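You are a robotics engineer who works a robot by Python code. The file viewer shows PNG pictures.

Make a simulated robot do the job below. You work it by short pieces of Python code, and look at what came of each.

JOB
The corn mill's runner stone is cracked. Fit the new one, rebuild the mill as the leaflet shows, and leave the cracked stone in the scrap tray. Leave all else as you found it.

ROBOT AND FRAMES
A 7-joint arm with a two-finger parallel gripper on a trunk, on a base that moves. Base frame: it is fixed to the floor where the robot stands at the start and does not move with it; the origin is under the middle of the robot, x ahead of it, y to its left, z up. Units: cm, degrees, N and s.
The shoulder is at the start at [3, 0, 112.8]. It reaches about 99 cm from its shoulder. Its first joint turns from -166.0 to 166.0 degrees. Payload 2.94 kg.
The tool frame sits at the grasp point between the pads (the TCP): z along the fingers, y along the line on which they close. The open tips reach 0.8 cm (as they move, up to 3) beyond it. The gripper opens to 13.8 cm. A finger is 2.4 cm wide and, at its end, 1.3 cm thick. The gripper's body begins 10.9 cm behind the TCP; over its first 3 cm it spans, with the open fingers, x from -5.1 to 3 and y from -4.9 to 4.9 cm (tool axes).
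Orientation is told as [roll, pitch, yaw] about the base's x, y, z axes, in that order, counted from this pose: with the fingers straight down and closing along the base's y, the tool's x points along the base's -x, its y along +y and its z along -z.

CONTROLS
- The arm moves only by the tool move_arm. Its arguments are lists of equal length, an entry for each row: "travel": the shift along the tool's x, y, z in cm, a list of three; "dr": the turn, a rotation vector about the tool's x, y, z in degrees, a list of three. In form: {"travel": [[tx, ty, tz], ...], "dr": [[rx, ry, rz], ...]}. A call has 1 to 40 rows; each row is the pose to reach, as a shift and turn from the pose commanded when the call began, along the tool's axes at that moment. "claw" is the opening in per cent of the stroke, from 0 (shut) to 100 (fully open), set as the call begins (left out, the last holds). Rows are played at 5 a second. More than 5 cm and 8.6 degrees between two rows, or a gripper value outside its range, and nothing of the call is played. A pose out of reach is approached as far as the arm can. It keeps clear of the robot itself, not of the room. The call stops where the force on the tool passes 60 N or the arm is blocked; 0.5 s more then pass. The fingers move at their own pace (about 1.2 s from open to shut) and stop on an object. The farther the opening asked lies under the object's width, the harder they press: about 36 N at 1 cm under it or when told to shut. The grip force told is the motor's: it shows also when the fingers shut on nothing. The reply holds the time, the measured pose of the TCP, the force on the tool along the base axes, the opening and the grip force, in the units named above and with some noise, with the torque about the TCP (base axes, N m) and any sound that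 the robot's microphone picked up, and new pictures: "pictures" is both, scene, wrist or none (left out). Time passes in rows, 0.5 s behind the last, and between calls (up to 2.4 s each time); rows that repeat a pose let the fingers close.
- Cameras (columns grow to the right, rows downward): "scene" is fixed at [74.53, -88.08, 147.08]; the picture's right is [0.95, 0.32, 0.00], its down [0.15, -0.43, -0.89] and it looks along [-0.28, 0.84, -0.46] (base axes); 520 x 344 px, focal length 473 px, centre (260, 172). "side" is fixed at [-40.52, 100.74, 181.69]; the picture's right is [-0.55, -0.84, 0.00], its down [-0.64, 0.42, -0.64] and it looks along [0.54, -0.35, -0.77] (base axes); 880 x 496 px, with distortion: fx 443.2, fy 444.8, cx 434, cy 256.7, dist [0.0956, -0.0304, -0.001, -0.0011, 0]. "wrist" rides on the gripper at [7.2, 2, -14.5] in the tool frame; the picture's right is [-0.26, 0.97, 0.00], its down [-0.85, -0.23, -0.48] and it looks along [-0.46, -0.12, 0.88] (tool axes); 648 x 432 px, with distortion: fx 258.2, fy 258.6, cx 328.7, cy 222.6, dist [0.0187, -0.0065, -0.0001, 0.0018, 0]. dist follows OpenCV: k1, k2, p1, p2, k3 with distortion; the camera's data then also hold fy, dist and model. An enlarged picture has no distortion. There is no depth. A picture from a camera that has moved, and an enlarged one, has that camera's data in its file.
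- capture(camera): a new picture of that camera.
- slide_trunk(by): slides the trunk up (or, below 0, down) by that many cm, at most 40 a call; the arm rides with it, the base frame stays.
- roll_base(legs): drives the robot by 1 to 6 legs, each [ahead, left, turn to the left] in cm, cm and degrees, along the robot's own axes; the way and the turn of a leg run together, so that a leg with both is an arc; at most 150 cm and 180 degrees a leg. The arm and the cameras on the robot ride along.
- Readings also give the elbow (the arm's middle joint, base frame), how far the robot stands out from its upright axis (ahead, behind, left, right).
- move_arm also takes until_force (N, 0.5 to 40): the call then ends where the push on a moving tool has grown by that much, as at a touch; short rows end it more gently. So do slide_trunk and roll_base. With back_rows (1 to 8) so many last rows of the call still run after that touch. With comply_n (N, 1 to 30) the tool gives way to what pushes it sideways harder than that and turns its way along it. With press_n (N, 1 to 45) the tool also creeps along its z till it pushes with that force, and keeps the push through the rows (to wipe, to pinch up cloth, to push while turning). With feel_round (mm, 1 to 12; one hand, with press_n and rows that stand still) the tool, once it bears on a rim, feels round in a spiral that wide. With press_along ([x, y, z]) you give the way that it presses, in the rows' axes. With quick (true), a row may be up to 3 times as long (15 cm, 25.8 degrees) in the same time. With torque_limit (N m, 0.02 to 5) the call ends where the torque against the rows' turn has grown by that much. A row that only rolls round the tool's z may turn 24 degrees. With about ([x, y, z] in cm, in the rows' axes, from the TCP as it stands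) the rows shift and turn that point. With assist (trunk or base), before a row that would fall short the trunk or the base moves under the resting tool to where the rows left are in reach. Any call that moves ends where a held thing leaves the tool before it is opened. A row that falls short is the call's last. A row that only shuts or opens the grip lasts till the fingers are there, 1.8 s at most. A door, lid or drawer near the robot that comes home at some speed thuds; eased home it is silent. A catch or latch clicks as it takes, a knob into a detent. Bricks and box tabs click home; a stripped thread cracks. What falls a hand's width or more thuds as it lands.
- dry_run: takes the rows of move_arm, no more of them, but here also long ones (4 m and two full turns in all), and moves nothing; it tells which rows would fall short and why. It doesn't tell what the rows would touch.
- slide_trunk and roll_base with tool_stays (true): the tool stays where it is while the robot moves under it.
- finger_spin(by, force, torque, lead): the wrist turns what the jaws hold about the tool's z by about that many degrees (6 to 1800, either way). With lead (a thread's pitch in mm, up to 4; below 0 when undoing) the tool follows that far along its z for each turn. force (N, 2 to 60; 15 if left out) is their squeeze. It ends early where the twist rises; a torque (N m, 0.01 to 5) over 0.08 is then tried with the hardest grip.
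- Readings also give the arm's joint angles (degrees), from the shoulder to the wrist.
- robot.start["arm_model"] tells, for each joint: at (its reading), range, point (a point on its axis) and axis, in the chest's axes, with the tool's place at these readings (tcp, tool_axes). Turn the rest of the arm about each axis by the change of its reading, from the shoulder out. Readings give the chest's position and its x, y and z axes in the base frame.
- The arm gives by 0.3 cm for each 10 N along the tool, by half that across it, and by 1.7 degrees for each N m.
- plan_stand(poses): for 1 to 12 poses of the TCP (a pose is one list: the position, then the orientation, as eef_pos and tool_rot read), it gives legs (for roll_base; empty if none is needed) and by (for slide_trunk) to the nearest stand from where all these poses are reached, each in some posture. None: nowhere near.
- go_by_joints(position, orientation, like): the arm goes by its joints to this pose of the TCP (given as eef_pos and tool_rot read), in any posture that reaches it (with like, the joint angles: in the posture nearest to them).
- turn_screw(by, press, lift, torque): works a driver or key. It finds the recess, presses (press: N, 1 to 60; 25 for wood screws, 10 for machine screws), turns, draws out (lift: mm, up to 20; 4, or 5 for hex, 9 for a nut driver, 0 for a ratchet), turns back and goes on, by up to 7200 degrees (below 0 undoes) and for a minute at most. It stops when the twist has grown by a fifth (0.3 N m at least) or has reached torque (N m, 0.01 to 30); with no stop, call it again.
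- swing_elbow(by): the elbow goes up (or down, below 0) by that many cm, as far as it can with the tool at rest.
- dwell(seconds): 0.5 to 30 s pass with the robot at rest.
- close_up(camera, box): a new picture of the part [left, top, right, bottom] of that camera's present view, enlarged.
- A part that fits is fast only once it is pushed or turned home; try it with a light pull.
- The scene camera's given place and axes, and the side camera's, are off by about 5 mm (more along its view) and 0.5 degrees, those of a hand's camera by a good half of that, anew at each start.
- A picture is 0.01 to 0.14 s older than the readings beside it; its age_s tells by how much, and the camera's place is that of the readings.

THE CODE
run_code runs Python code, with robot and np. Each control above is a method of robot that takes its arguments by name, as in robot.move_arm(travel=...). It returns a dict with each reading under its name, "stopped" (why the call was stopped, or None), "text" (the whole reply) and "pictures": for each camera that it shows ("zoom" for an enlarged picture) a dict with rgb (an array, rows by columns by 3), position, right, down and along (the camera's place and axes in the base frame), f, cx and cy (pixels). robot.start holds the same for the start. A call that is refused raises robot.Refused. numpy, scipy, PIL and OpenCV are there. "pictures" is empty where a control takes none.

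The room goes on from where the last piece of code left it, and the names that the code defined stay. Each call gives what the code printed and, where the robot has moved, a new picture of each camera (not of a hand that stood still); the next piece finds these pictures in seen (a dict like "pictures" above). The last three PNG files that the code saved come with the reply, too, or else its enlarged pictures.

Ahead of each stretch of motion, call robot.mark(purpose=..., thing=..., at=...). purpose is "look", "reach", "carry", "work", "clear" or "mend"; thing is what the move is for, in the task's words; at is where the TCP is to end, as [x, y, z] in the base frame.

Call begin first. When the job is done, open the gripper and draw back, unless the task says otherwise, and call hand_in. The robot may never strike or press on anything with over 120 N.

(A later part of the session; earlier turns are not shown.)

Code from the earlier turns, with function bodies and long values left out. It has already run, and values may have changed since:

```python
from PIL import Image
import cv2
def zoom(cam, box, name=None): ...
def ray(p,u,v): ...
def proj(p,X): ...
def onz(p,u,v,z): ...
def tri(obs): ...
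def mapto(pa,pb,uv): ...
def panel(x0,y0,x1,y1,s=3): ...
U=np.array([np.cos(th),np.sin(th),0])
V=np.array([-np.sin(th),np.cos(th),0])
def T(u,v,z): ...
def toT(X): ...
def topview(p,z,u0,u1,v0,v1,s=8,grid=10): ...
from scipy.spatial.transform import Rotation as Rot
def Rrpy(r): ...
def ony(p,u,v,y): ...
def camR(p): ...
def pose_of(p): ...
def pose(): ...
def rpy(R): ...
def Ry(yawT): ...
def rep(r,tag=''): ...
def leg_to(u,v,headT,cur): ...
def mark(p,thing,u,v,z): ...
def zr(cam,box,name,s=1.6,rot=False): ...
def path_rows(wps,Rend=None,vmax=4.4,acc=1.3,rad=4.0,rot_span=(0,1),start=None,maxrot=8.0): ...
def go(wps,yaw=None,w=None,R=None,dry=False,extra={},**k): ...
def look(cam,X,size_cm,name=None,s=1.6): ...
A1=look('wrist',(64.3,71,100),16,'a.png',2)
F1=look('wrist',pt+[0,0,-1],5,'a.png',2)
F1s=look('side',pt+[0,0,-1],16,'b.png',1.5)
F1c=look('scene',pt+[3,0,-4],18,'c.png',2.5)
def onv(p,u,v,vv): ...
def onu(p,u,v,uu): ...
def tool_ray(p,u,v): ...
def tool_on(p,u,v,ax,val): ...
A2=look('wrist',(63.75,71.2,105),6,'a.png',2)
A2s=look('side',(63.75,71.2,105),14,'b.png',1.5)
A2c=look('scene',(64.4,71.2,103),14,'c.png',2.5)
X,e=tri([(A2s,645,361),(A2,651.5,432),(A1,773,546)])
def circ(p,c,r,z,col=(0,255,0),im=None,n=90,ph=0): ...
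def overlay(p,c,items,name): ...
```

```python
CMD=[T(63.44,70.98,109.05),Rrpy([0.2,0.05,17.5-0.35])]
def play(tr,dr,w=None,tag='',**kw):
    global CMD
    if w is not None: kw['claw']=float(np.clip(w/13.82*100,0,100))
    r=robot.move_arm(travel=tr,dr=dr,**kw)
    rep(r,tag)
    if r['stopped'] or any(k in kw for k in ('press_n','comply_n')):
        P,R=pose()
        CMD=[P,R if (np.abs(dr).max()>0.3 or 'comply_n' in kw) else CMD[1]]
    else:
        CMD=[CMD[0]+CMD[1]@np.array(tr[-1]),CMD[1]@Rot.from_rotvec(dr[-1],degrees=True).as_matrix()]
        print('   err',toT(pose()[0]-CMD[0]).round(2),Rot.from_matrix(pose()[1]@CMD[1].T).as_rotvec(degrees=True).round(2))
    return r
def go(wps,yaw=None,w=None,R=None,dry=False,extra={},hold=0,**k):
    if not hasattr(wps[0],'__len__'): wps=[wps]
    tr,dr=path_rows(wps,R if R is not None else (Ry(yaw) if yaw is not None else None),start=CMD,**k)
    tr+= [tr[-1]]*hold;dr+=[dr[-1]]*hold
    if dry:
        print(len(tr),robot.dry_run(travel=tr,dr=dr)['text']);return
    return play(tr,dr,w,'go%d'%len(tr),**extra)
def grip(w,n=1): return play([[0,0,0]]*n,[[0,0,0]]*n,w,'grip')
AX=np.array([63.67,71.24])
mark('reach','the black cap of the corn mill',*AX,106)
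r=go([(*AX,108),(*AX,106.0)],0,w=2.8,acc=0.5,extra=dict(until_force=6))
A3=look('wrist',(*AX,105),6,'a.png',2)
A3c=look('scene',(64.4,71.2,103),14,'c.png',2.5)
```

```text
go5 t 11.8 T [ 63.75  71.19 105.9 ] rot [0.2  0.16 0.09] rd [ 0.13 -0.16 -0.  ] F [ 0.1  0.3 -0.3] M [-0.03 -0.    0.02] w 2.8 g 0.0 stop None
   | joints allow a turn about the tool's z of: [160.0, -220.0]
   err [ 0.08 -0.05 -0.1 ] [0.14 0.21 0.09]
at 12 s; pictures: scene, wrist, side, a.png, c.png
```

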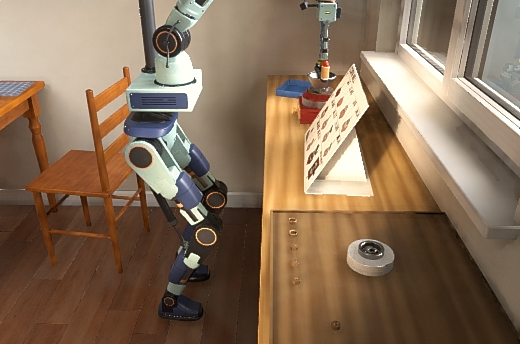

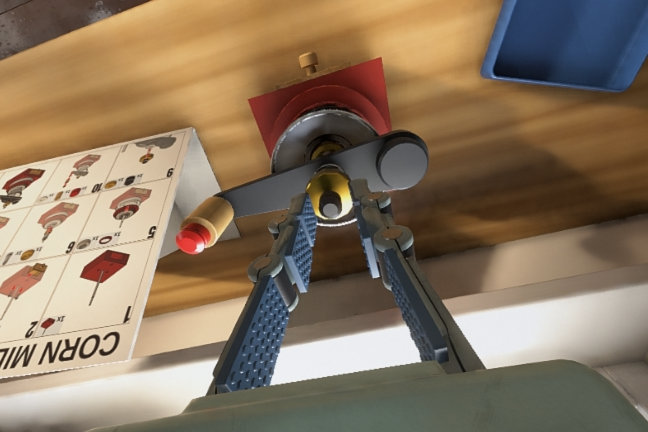

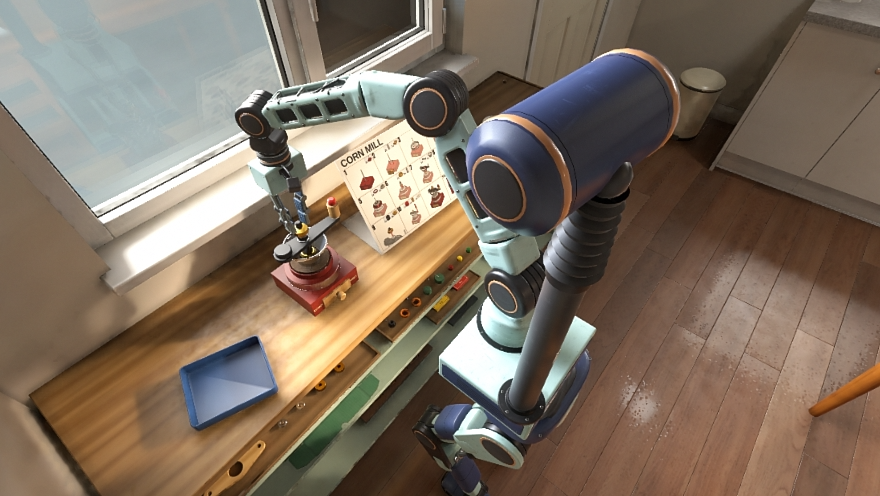

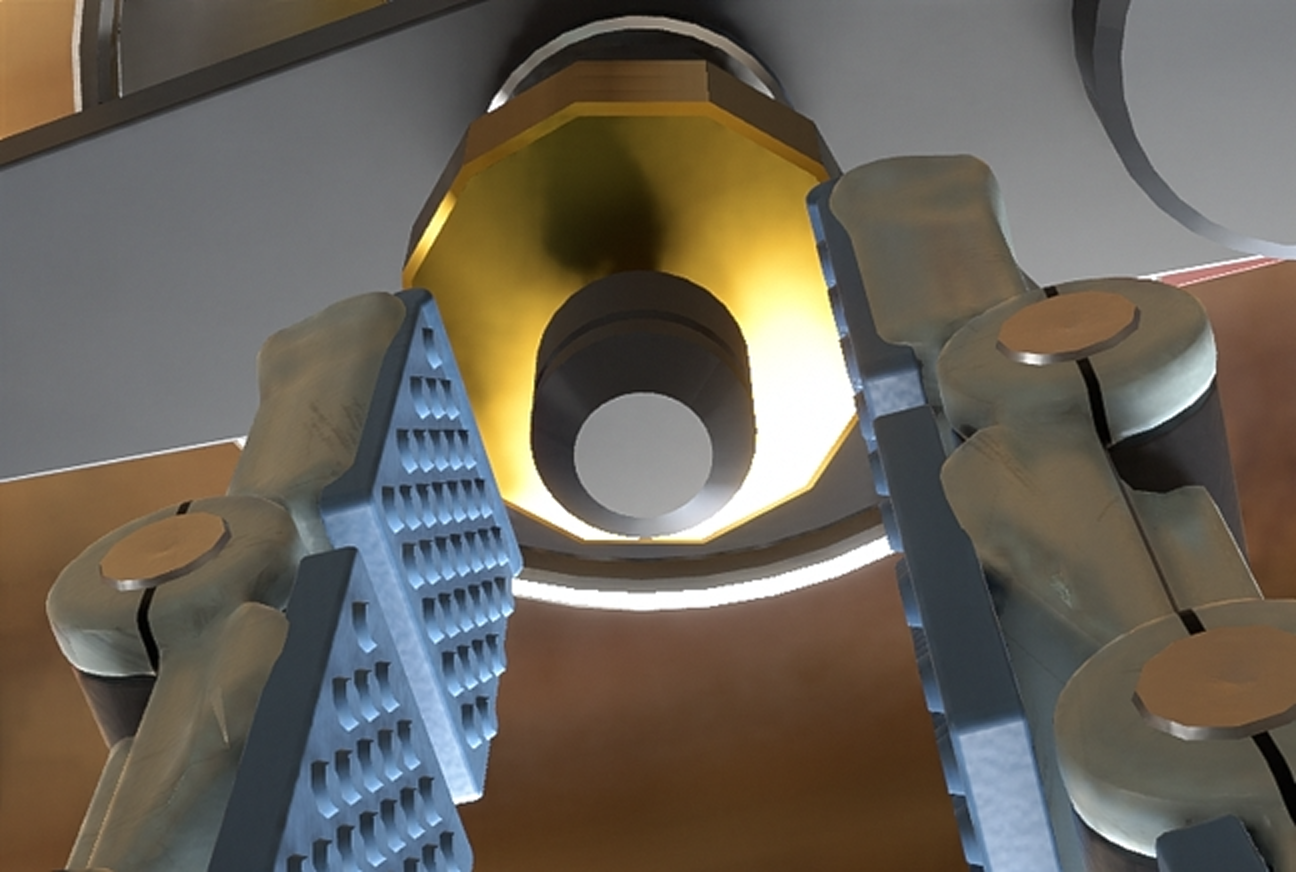

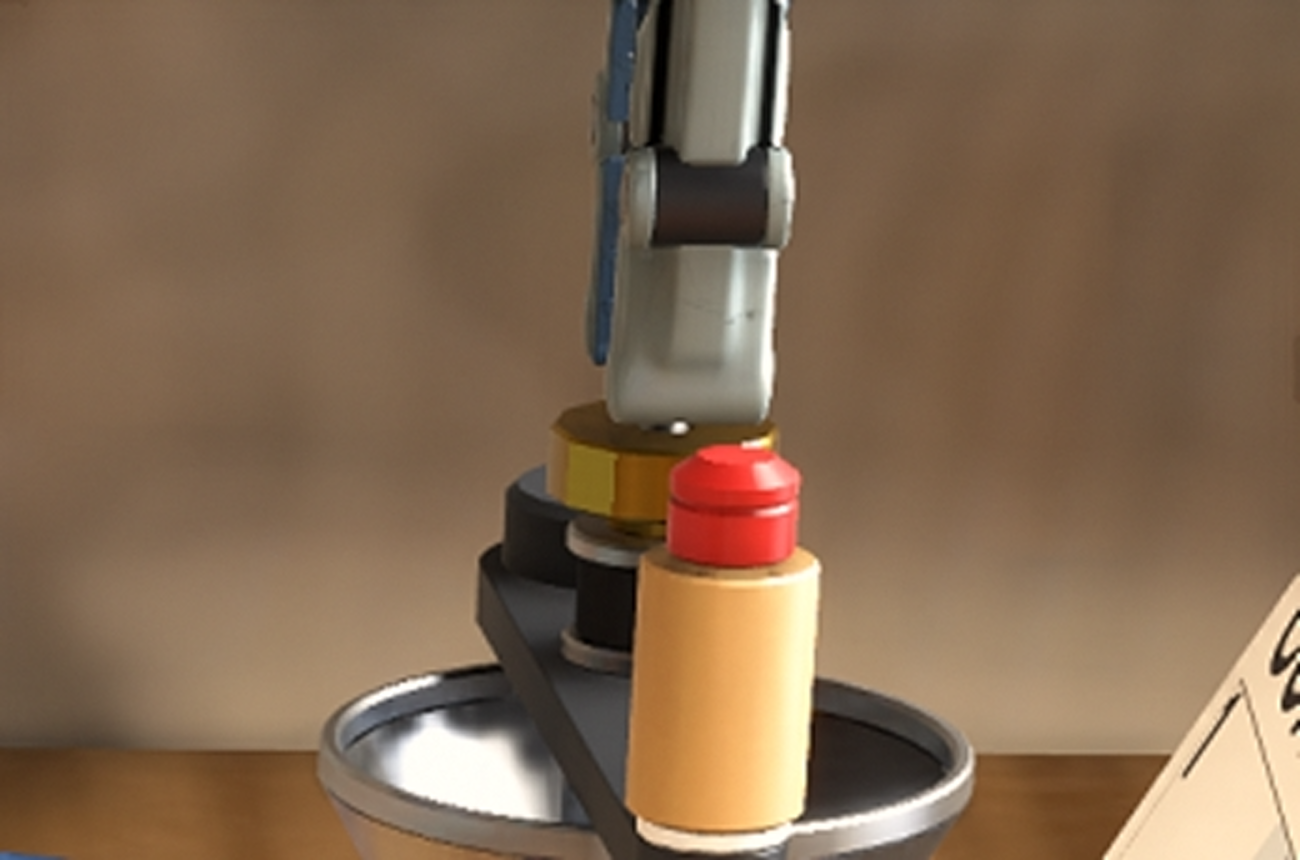

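```python
print(toT(onz(A3,643,454,105.22)), onv(A3c,688,424,68.5))
print([tool_on(A3,u,v,2,2.05).round(2) for u,v in [(427,293),(522,566),(808,198)]])
r=grip(0.5)
mark('work','the black cap (pull it off)',*AX,109)
r=go([(*AX,108.6)],acc=0.25,vmax=0.5,extra=dict(until_force=18))
A4=look('wrist',(*AX,105),6,'a.png',2)
A4c=look('scene',(64.4,71.2,103),14,'c.png',2.5)
```

```text
[ 63.67635911  71.17313919 105.22      ] [ 64.65112311  68.5        103.81180742]
[array([ 1.09, -1.35,  2.05]), array([-1.23, -1.32,  2.05]), array([1.08, 1.47, 2.05])]
grip t 12.5 T [ 63.75  71.11 105.89] rot [0.13 0.16 0.06] rd [ 0.23 -0.01  0.14] F [ 0.2 -1.7  0.1] M [-0.03  0.01 -0.01] w 1.59 g 35.6 stop None
   | mean force: [0.24, -0.88, 0.16]
   | joints allow a turn about the tool's z of: [160.0, -220.0]
   err [ 0.08 -0.13 -0.11] [0.08 0.2  0.06]
go7 t 14.4 T [ 63.78  71.24 108.51] rot [0.19 0.2  0.19] rd [ 0.19 -0.07  0.05] F [-0.   0.9  0.1] M [-0.03  0.01  0.01] w 1.59 g 35.5 stop None
   | joints allow a turn about the tool's z of: [160.0, -220.0]
   | heard: pop
   err [ 0.11 -0.   -0.09] [0.12 0.25 0.19]
at 14 s; pictures: scene, wrist, side, a.png, c.png
```

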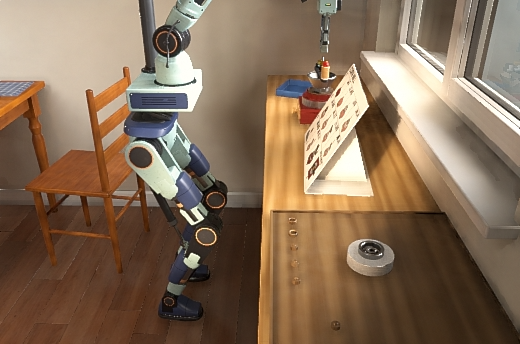

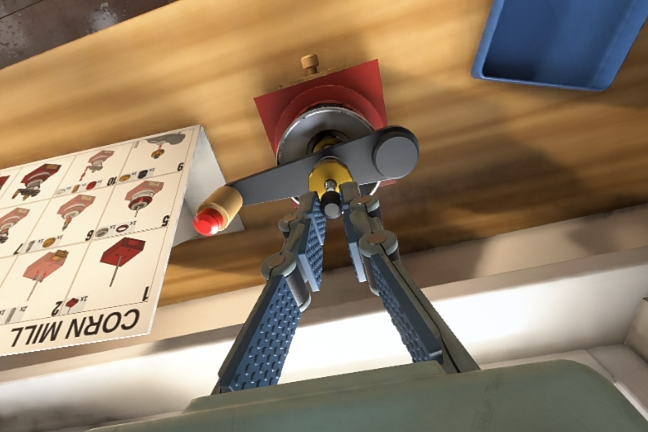

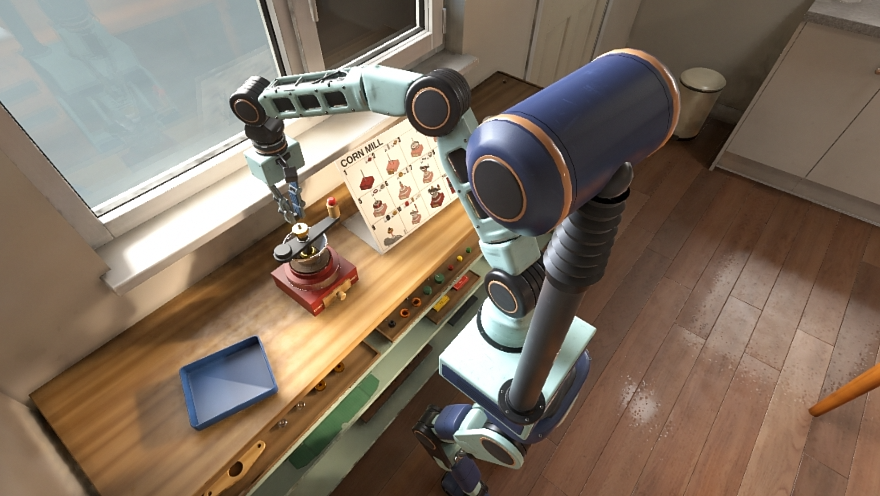

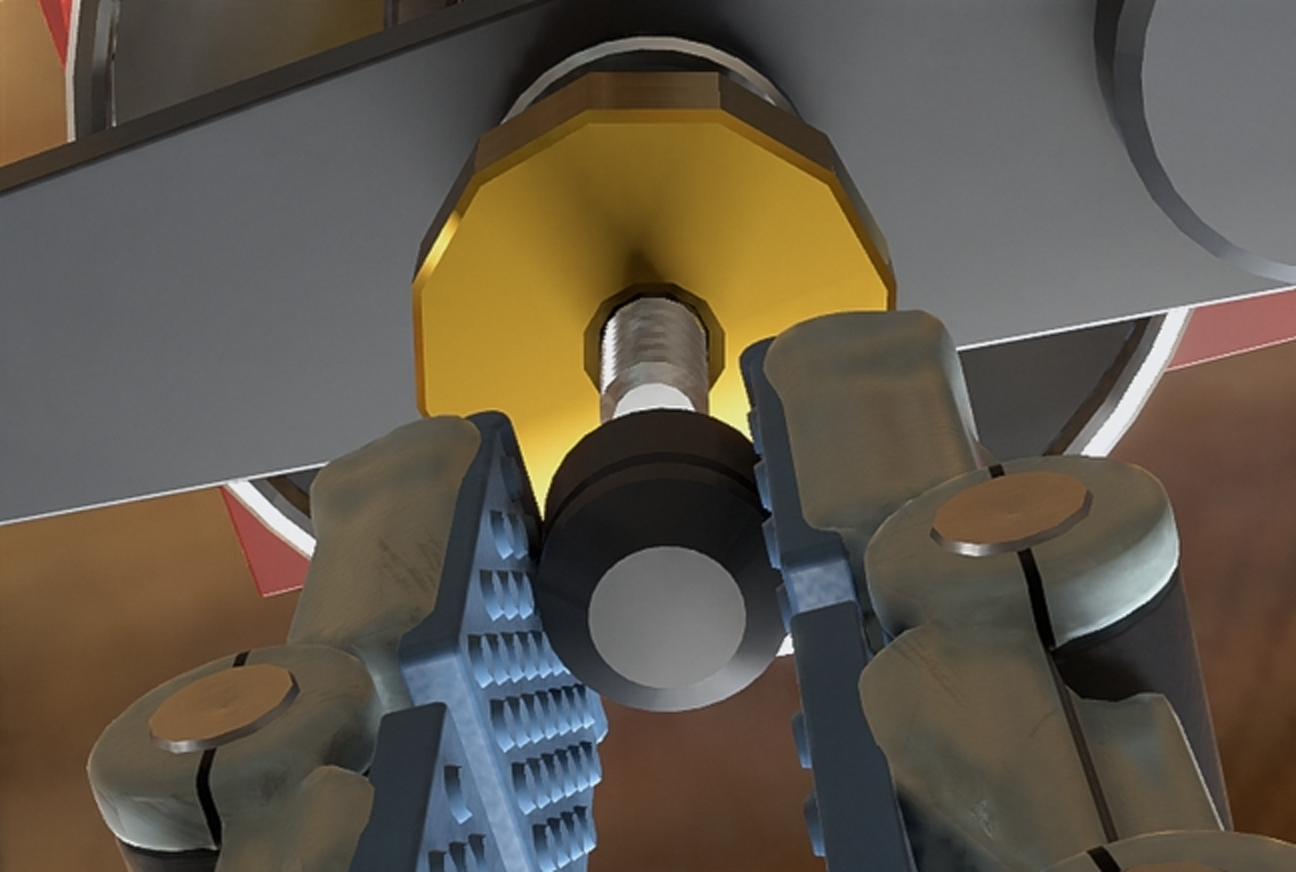

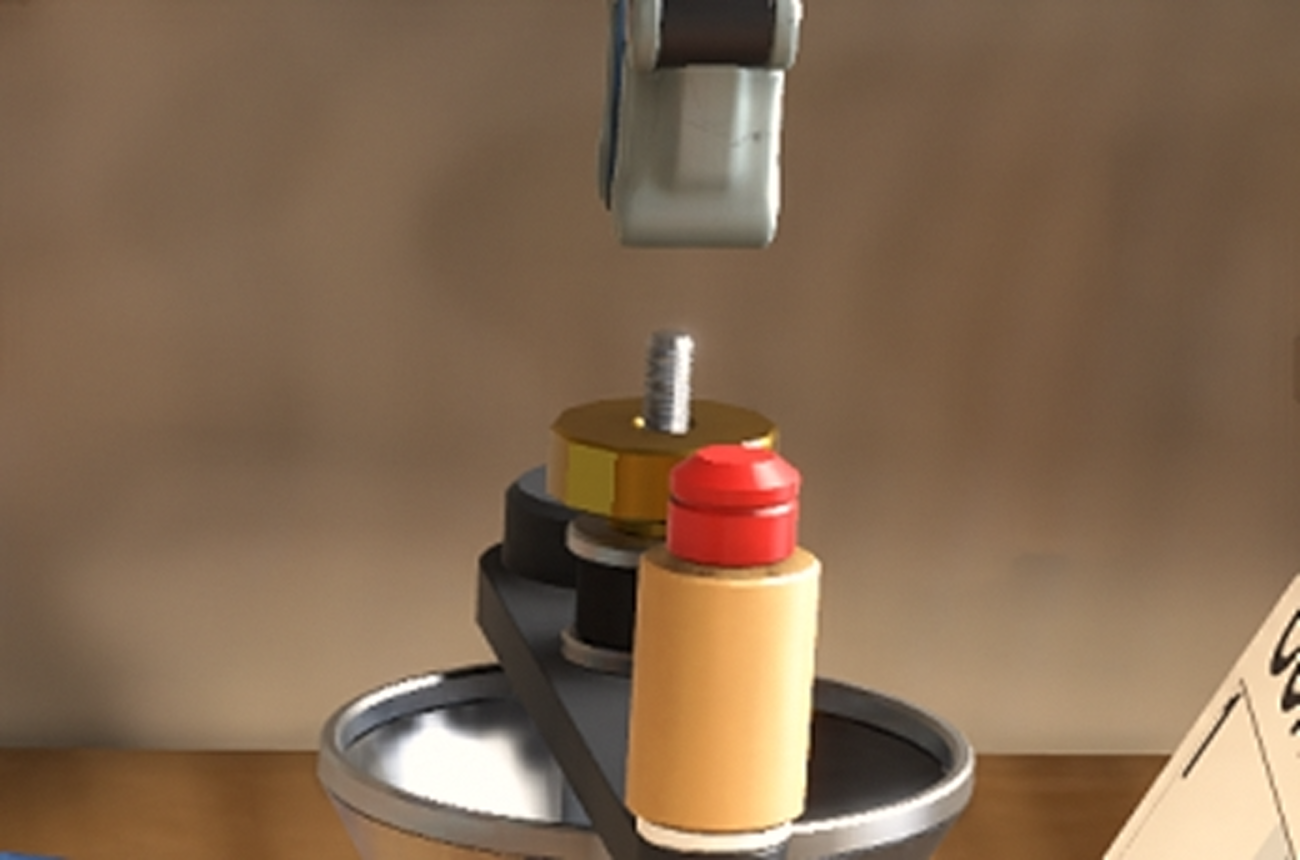

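```python
zt=look('scene',(64.5,71.2,103.9),4,s=1); print(zt['f'])
acc_=np.mean([look('scene',(64.5,71.2,103.9),4,s=1)['rgb'] for i in range(4)],0).astype(np.uint8)
zt2=look('side',(63.8,71.2,103.9),3,s=0.7)
Image.fromarray(np.hstack([acc_,zt2['rgb'][:344]])).save('b.png')
print('tip',onv(A4c,672,334,71.2))
capref=tool_on(A4,667,616.5,2,0.67);print('cap in tool',capref)
PL={'cap':(49,62)}
mark('carry','the black cap',49,62,82.7)
r=go([(50,63,108.6),(49,62,85)],rad=9)
B=look('wrist',(49,62,83),8,'a.png',1.6)
Bc=look('scene',(49.7,62,82),14,'c.png',2)
```

```text
7561.1
tip [ 64.6049037   71.2        104.63585735]
cap in tool [0.068094   0.07107109 0.67      ]
go11 t 17.0 T [49.28 61.94 85.12] rot [-0.17 -0.02  0.09] rd [ 0.14 -0.26  0.05] F [ 0.2 -0.6 -0.4] M [-0.01  0.03  0.  ] w 1.59 g 35.5 stop None
   | joints allow a turn about the tool's z of: [220.0, -240.0]
   err [ 0.28 -0.06  0.12] [-0.16 -0.07  0.09]
at 17 s; pictures: scene, wrist, side, b.png, a.png, c.png
```

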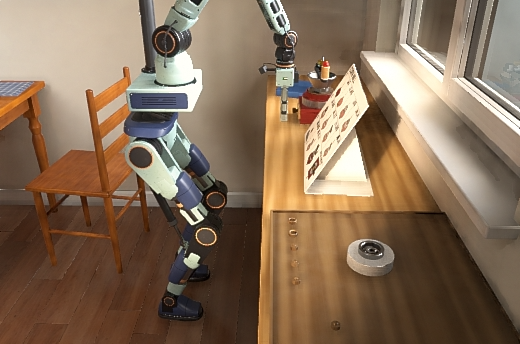

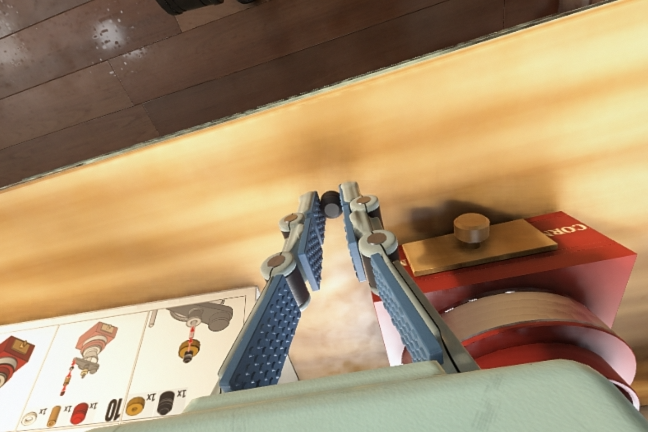

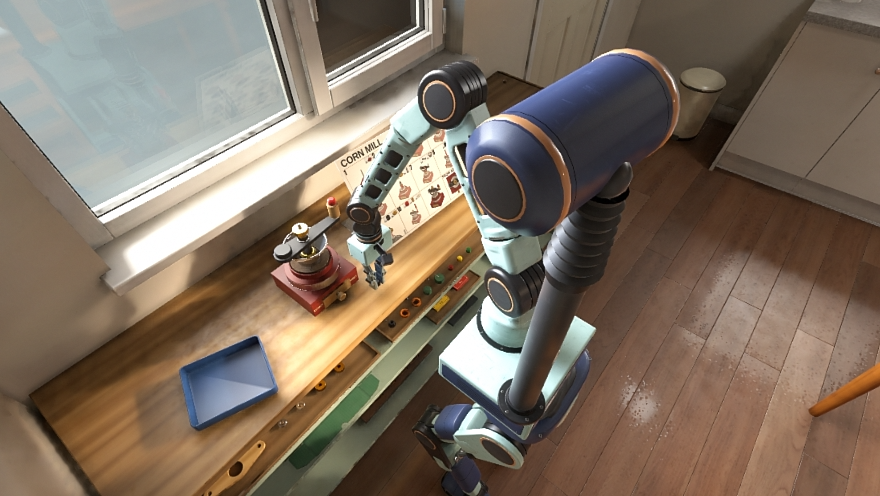

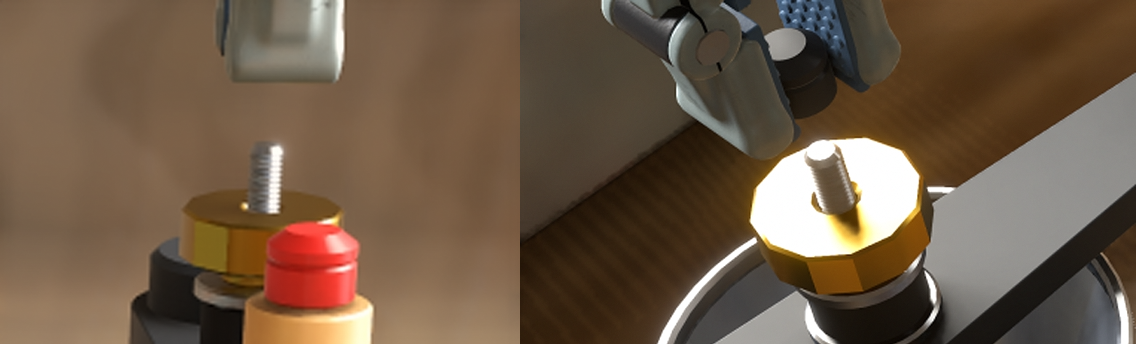

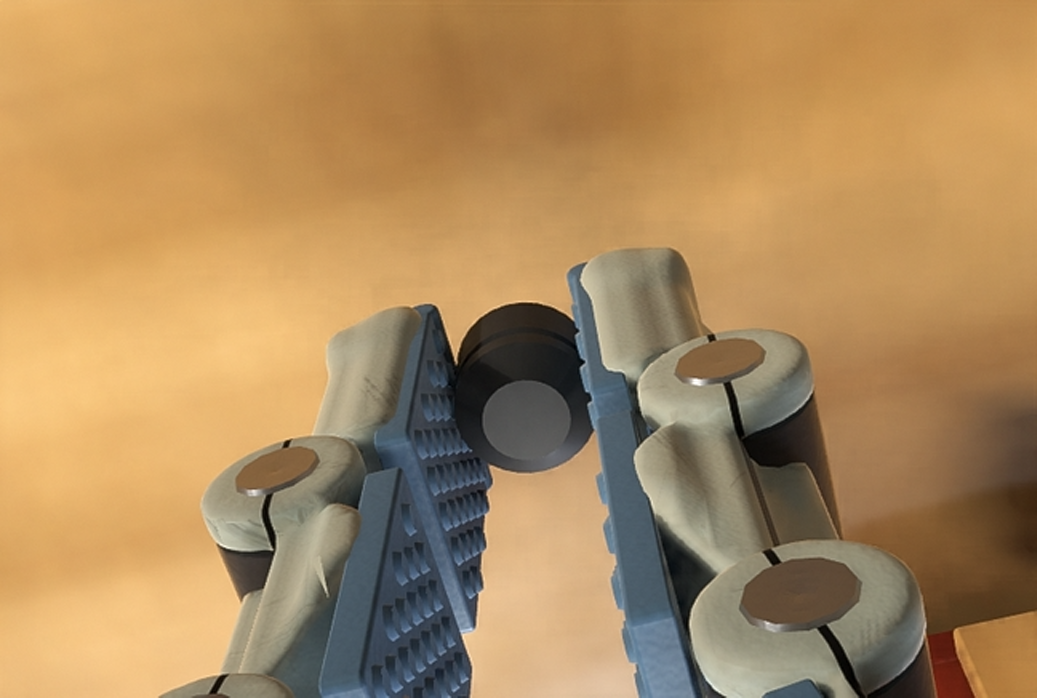

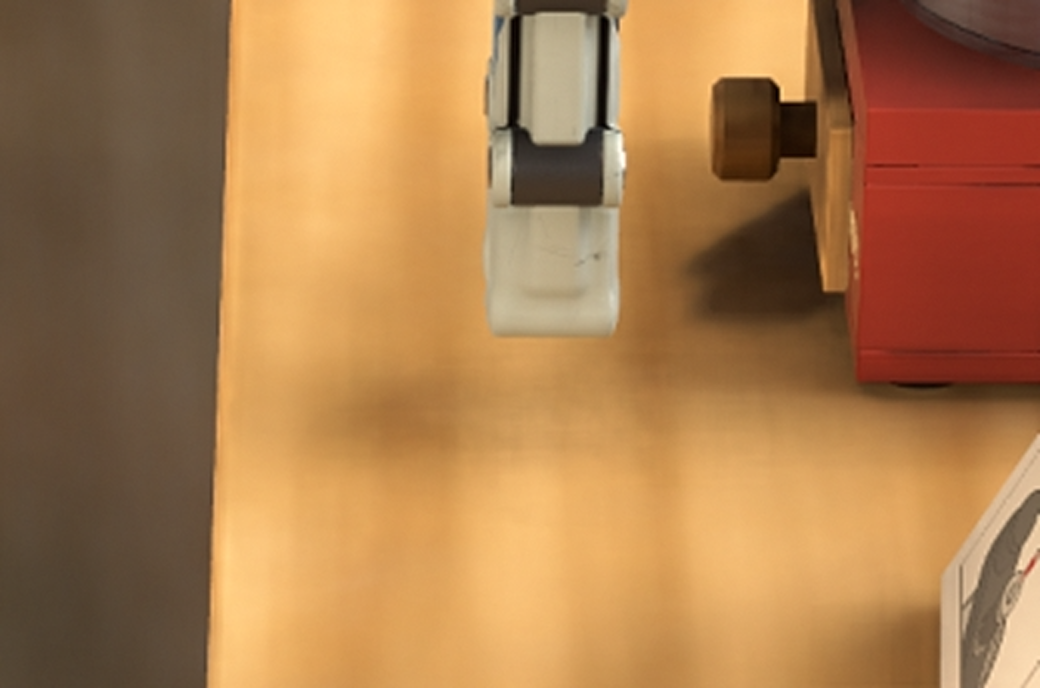

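```python
r=go([(49,62,81.8)],acc=0.25,vmax=0.25,extra=dict(until_force=2.5))
Bc=look('scene',(49.7,62,82),10,'c.png',2)
Bs=look('side',(49.2,62,81.5),8,'b.png',1)
```

```text
go13 t 19.6 T [49.28 61.95 82.83] rot [-0.18  0.02  0.12] rd [-0.07 -0.1   0.12] F [0.9 0.  0.3] M [0.05 0.02 0.01] w 1.59 g 36.3 stop stopped in row 11: the force on the tool changed by as much as was asked; the commanded pose now lies on the row's line, as far along as the tool got
   | joints allow a turn about the tool's z of: [220.0, -240.0]
   | stopped in row 11: the force on the tool changed by as much as was asked; the commanded pose now lies on the row's line, as far along as the tool got
at 20 s; pictures: scene, wrist, side, c.png, b.png
```

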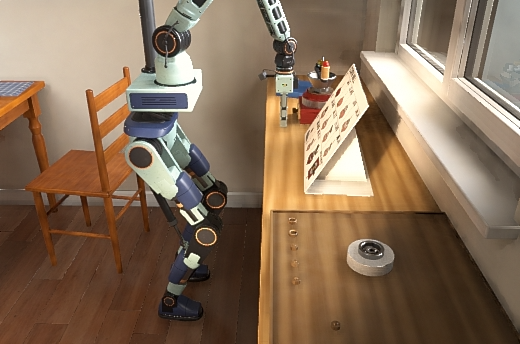

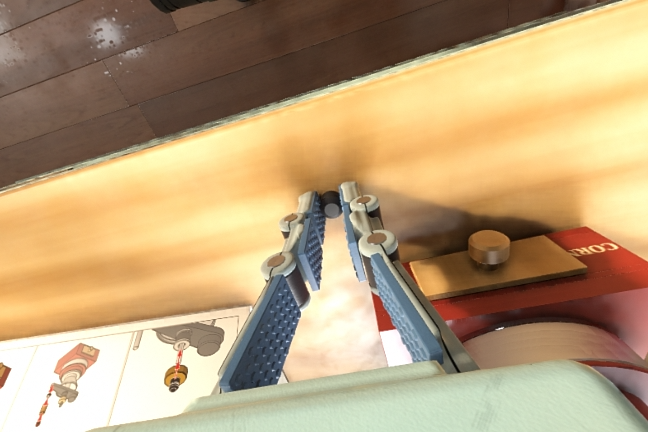

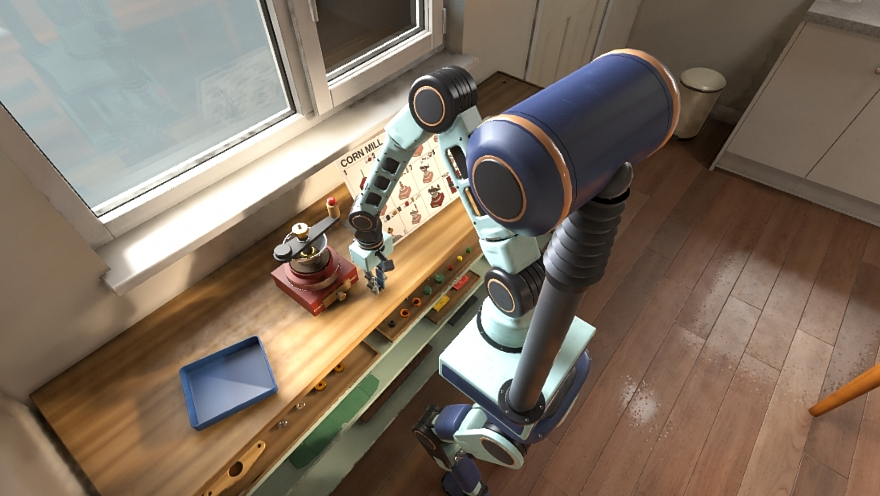

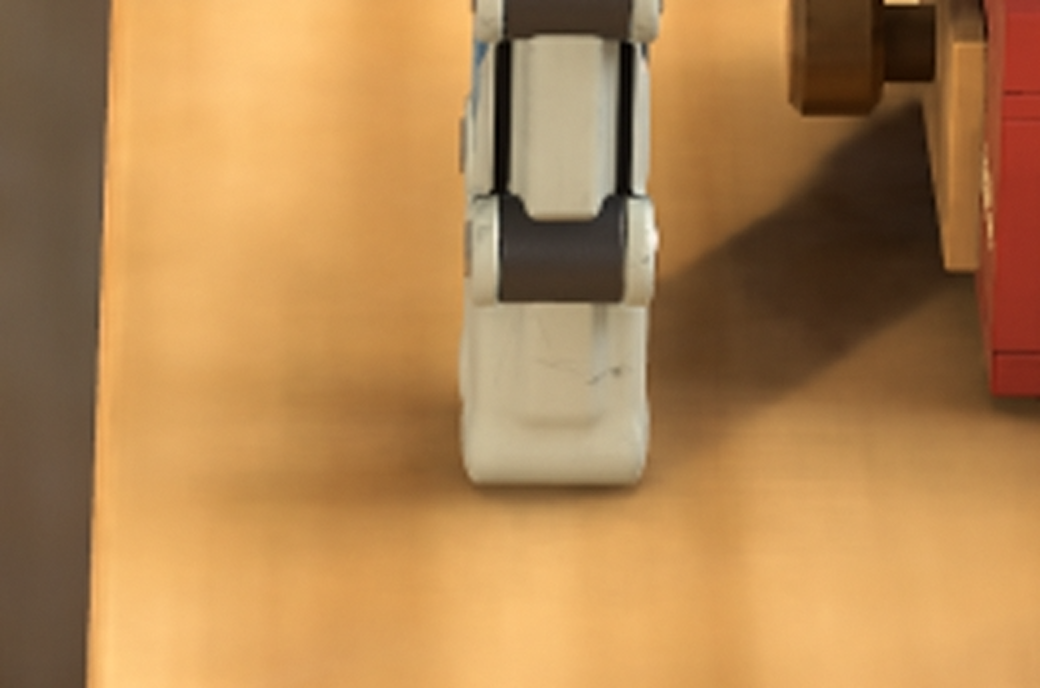

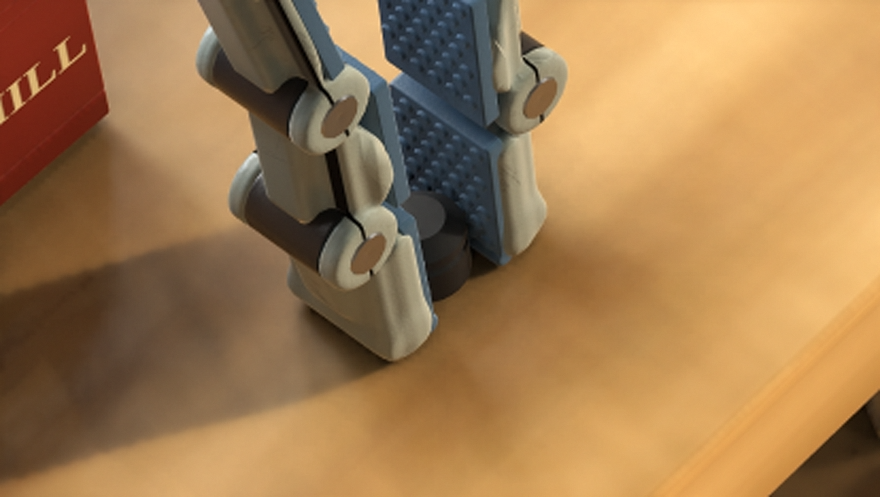

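```python
vs=np.array([toT(onz(A2,u,v,103.08))[:2] for u,v in [(580,82),(712,82),(827,149),(891,258),(887,381),(825,484),(714,544),(584,544),(474,489),(407,388),(402,259),(463,150)]])
c=vs.mean(0);d=vs-c;print(c,np.linalg.norm(d,axis=1).mean(),(np.degrees(np.arctan2(d[:,1],d[:,0]))%30).round(1))
ct=np.array([7.22,1.96,-14.52]);cerr=np.array([-0.01,-0.23,-0.03])
_look=look
def look(cam,X,size_cm,name=None,s=1.6):
    z=_look(cam,X,size_cm,name,s)
    if cam=='wrist':
        z['pose']=pose_of(z);z['raw']=np.array(z['position']);z['position']=z['raw']+z['pose'][1]@cerr
    return z
def tool_ray(p,u,v):
    P,R=p['pose'];o,d=ray(p,u,v);return R.T@(o-P),R.T@d
def play(tr,dr,w=None,tag='',**kw):
    global CMD
    if w is not None: kw['claw']=float(np.clip(w/13.82*100,0,100))
    r=robot.move_arm(travel=tr,dr=dr,**kw)
    rep(r,tag);P,R=pose()
    if r['stopped']:
        pts=np.vstack([[0,0,0],tr]);drs=np.vstack([[0,0,0],dr]);q=CMD[1].T@(P-CMD[0]);best=None
        for i in range(len(tr)):
            e=pts[i+1]-pts[i];t=np.clip((q-pts[i])@e/(e@e+1e-12),0,1);x=pts[i]+t*e
            if best is None or np.linalg.norm(x-q)<best[0]: best=(np.linalg.norm(x-q),x,drs[i]+t*(drs[i+1]-drs[i]))
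        CMD=[CMD[0]+CMD[1]@best[1],CMD[1]@Rot.from_rotvec(best[2],degrees=True).as_matrix()]
    else:
        CMD=[CMD[0]+CMD[1]@np.array(tr[-1]),CMD[1]@Rot.from_rotvec(dr[-1],degrees=True).as_matrix()]
    print('   cmd',toT(CMD[0]).round(2),'err',toT(P-CMD[0]).round(2),toT(Rot.from_matrix(R@CMD[1].T).as_rotvec(degrees=True)).round(2))
    return r
CMD[0]=T(49.21,61.81,toT(pose()[0])[2])
PL['cap']=toT(pose()[0]).copy();print(PL)
AX=np.array([63.69,70.96]);ZT=80.58
mark('clear','the black cap',49.2,61.8,88)
grip(2.8)
B=look('wrist',(49.3,61.8,82),6,'b.png',1.2)
mark('reach','the brass nut',*AX,104)
r=go([(49.21,61.81,109),(*AX,109),(*AX,107.3)],-15,w=5.2,rad=[10,2],rot_span=(0.2,0.9))
N1=look('wrist',(*AX,103.5),6,'a.png',2)
```

```text
[63.66737966 71.24199036] 1.8775176148662285 [29.7  0.5  0.1 30.  30.   0.9  0.8 29.7  0.   0.5 29.2  0. ]
{'cap': array([49.33785601, 61.78724325, 82.90425921])}
grip t 20.2 T [49.22 61.7  82.84] rot [-0.22 -0.02  0.24] rd [0.   0.12 0.05] F [ 0.1 -1.8  1.3] M [-0.04  0.01 -0.02] w 2.8 g 0.1 stop None
   | mean force: [-0.05, -0.55, 1.42]
   | joints allow a turn about the tool's z of: [220.0, -240.0]
   cmd [49.21 61.81 82.9 ] err [ 0.01 -0.11 -0.06] [-0.22 -0.02  0.24]
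go12 t 23.1 T [ 63.59  70.94 107.17] rot [-2.900e-01 -1.000e-02 -1.472e+01] rd [0.16 0.17 0.09] F [-1.   0.1  0.3] M [-0.03 -0.01  0.01] w 5.21 g 0.1 stop None
   | joints allow a turn about the tool's z of: [150.0, -240.0]
   cmd [ 63.69  70.96 107.3 ] err [-0.1  -0.02 -0.13] [-0.28  0.06  0.28]
at 23 s; pictures: scene, wrist, side, b.png, a.png
```

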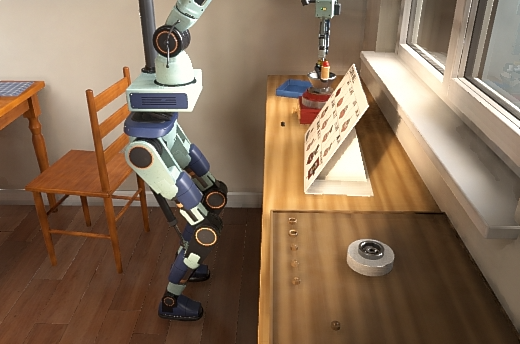

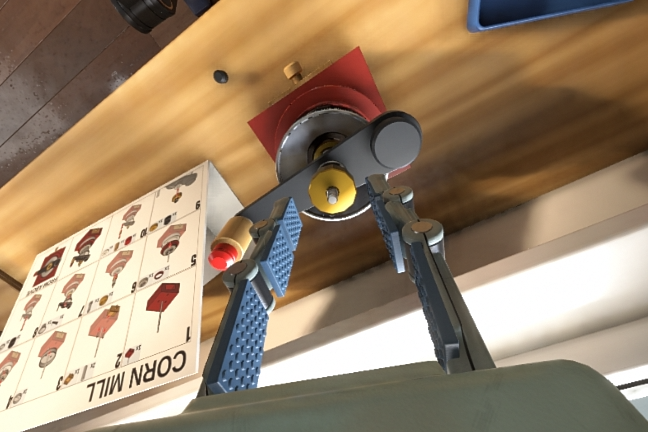

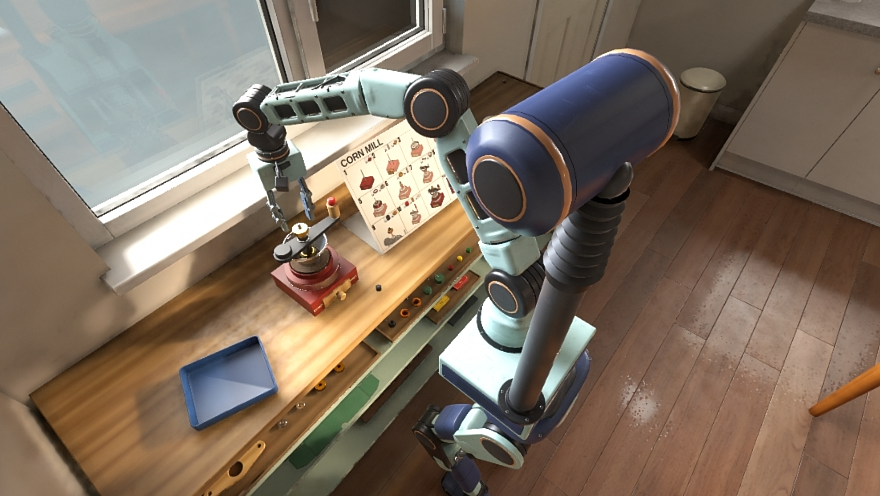

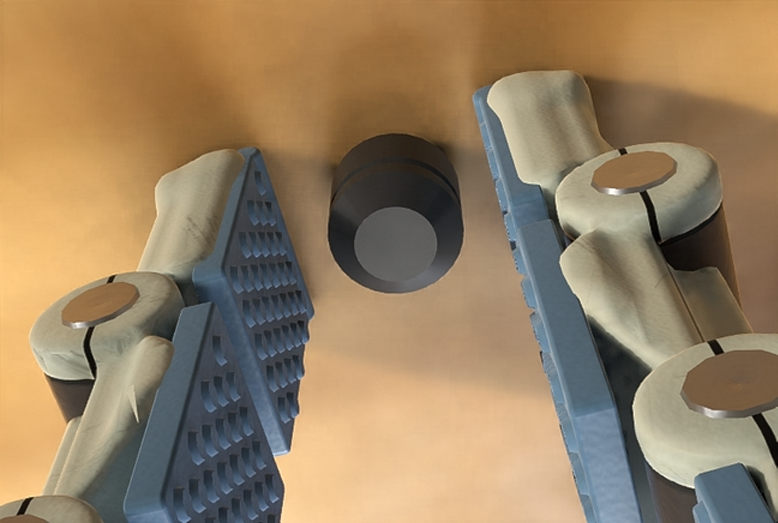

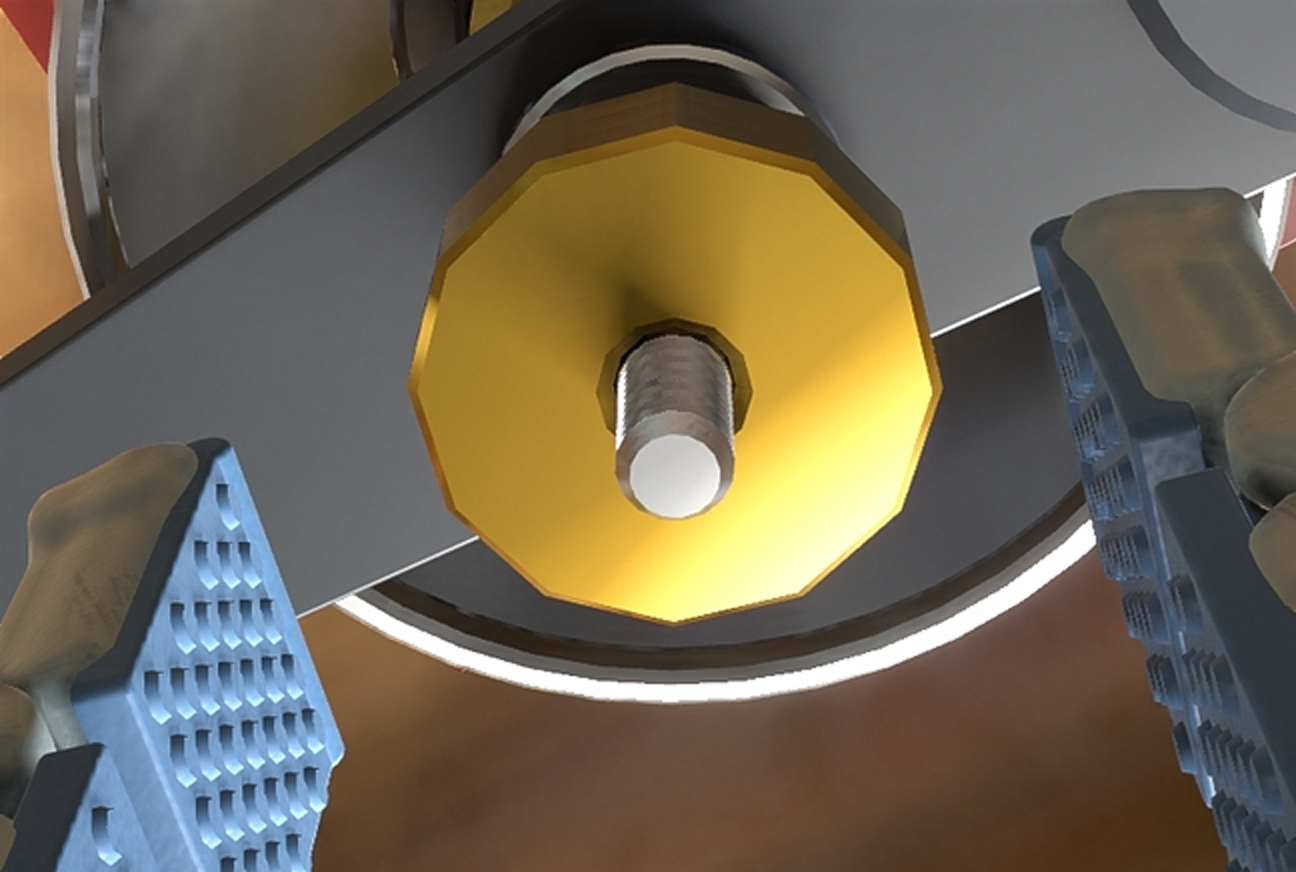

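```python
print(toT(onz(N1,675,475,104.6)),toT(onz(N1,675,388,103.1)),toT(onz(B,396,245,82.18)))
PL['cap']=toT(onz(B,396,245,82.18))
REFc=look('scene',(64.5,71.2,102),7,None,2.5);REFs=look('side',(63.8,71.2,100),22,None,1.5)
r=go([(AX[0]+0.03,AX[1]+0.02,104.1)],acc=0.5,w=4.8,extra=dict(until_force=6))
N2=look('wrist',(*AX,103.5),6,'b.png',2)
```

```text
[ 63.60996623  70.96044613 104.6       ] [ 63.6066814   70.97480426 103.1       ] [49.07242831 61.73381821 82.18      ]
go5 t 24.8 T [ 63.73  71.05 103.92] rot [ -0.32  -0.06 -14.73] rd [0.11 0.07 0.23] F [ 0.3  0.1 -0.1] M [ 0.02 -0.02 -0.01] w 4.8 g 0.1 stop None
   | joints allow a turn about the tool's z of: [150.0, -240.0]
   cmd [ 63.72  70.98 104.1 ] err [ 0.01  0.07 -0.18] [-0.32  0.03  0.27]
at 25 s; pictures: scene, wrist, side, b.png
```

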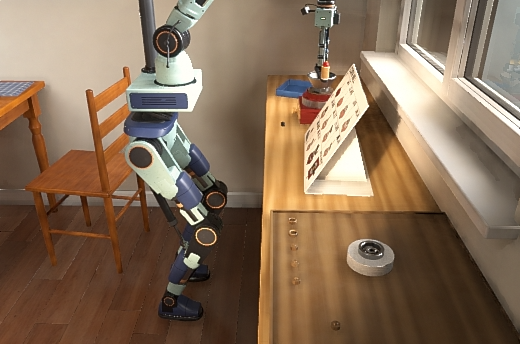

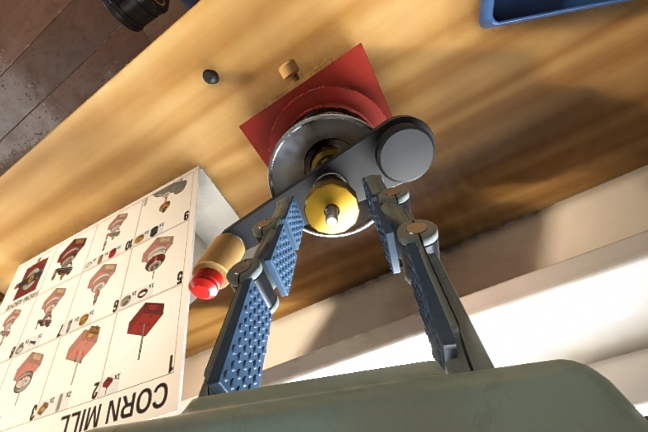

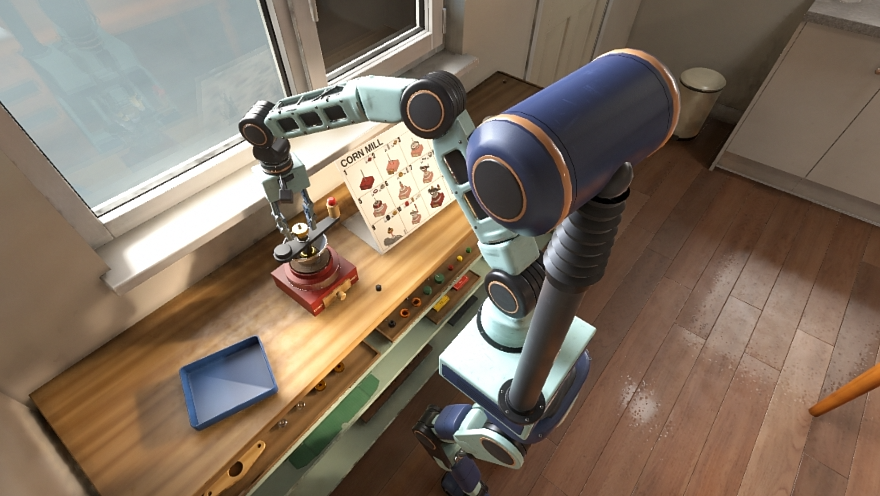

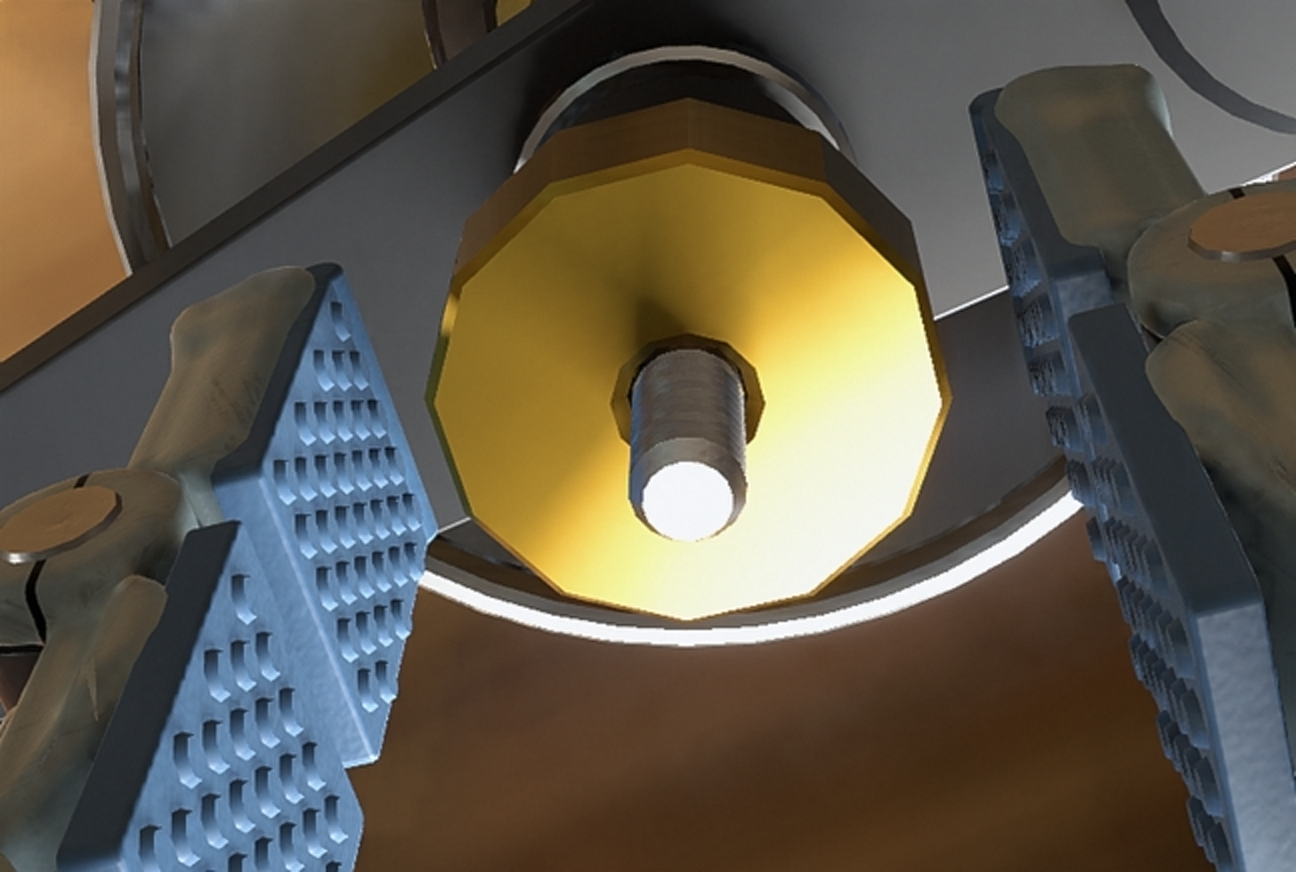

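```python
print(toT(onz(N2,688,403,103.1)),toT(onz(N2,687.5,501,104.6)),tool_on(N2,688,403,2,0.82))
mark('work','the brass nut (unscrew it)',*AX,107.4)
r=rep(robot.finger_spin(by=-720,force=20,lead=-1.25))
print(r['text'])
c1=look('scene',(64.5,71.2,102),7,None,2.5)
Image.fromarray(np.hstack([REFc['rgb'][:,250:1050],c1['rgb'][:,250:1050]])).save('c.png')
N3=look('wrist',(*AX,103.5),6,'b.png',2)
```

```text
[ 63.73500769  71.00520899 103.1       ] [ 63.71279382  71.00626447 104.6       ] [-0.01747138 -0.03311126  0.82      ]
 t 50.9 T [ 63.64  71.01 104.36] rot [   0.27    0.5  -194.56] rd [0.08 0.17 0.16] F [ 0.8  0.2 -0.5] M [-0.02  0.01  0.02] w 5.45 g 0.0 stop None
   | mean force: [-0.74, -0.51, -2.39]
   | fingers rolled: -720.0
   | strokes: 5
t: 50.9
eef_pos: [39.36, 87.04, 104.52]
tool_rot: [0.1, 0.5, -177.1]
wrist_force: [0.7, 0.4, -0.5]
mean force: [-0.74, -0.51, -2.39]
wrist_torque: [-0.02, 0.0, 0.02]
gripper_width: 5.45
gripper_force: 0.0
joint angles: [16.6, 37.8, 47.4, 83.0, -29.0, 71.4, -131.6]
elbow: [16.34, 61.57, 139.78]
trunk travel left (down, up): [-34.8, 10.5]
robot x, y, heading: [-10.05, 57.8, 17.5]
stands out: [65.0, 28.3, 28.3, 28.3]
chest position: [-10.28, 57.63, 112.76]
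chest axes: [[0.9544, 0.2985, 0.0], [-0.2985, 0.9544, 0.0], [0.0, 0.0, 1.0]]
fingers rolled: -720.0
strokes: 5
at 51 s; pictures: scene, wrist, side, c.png, b.png
```

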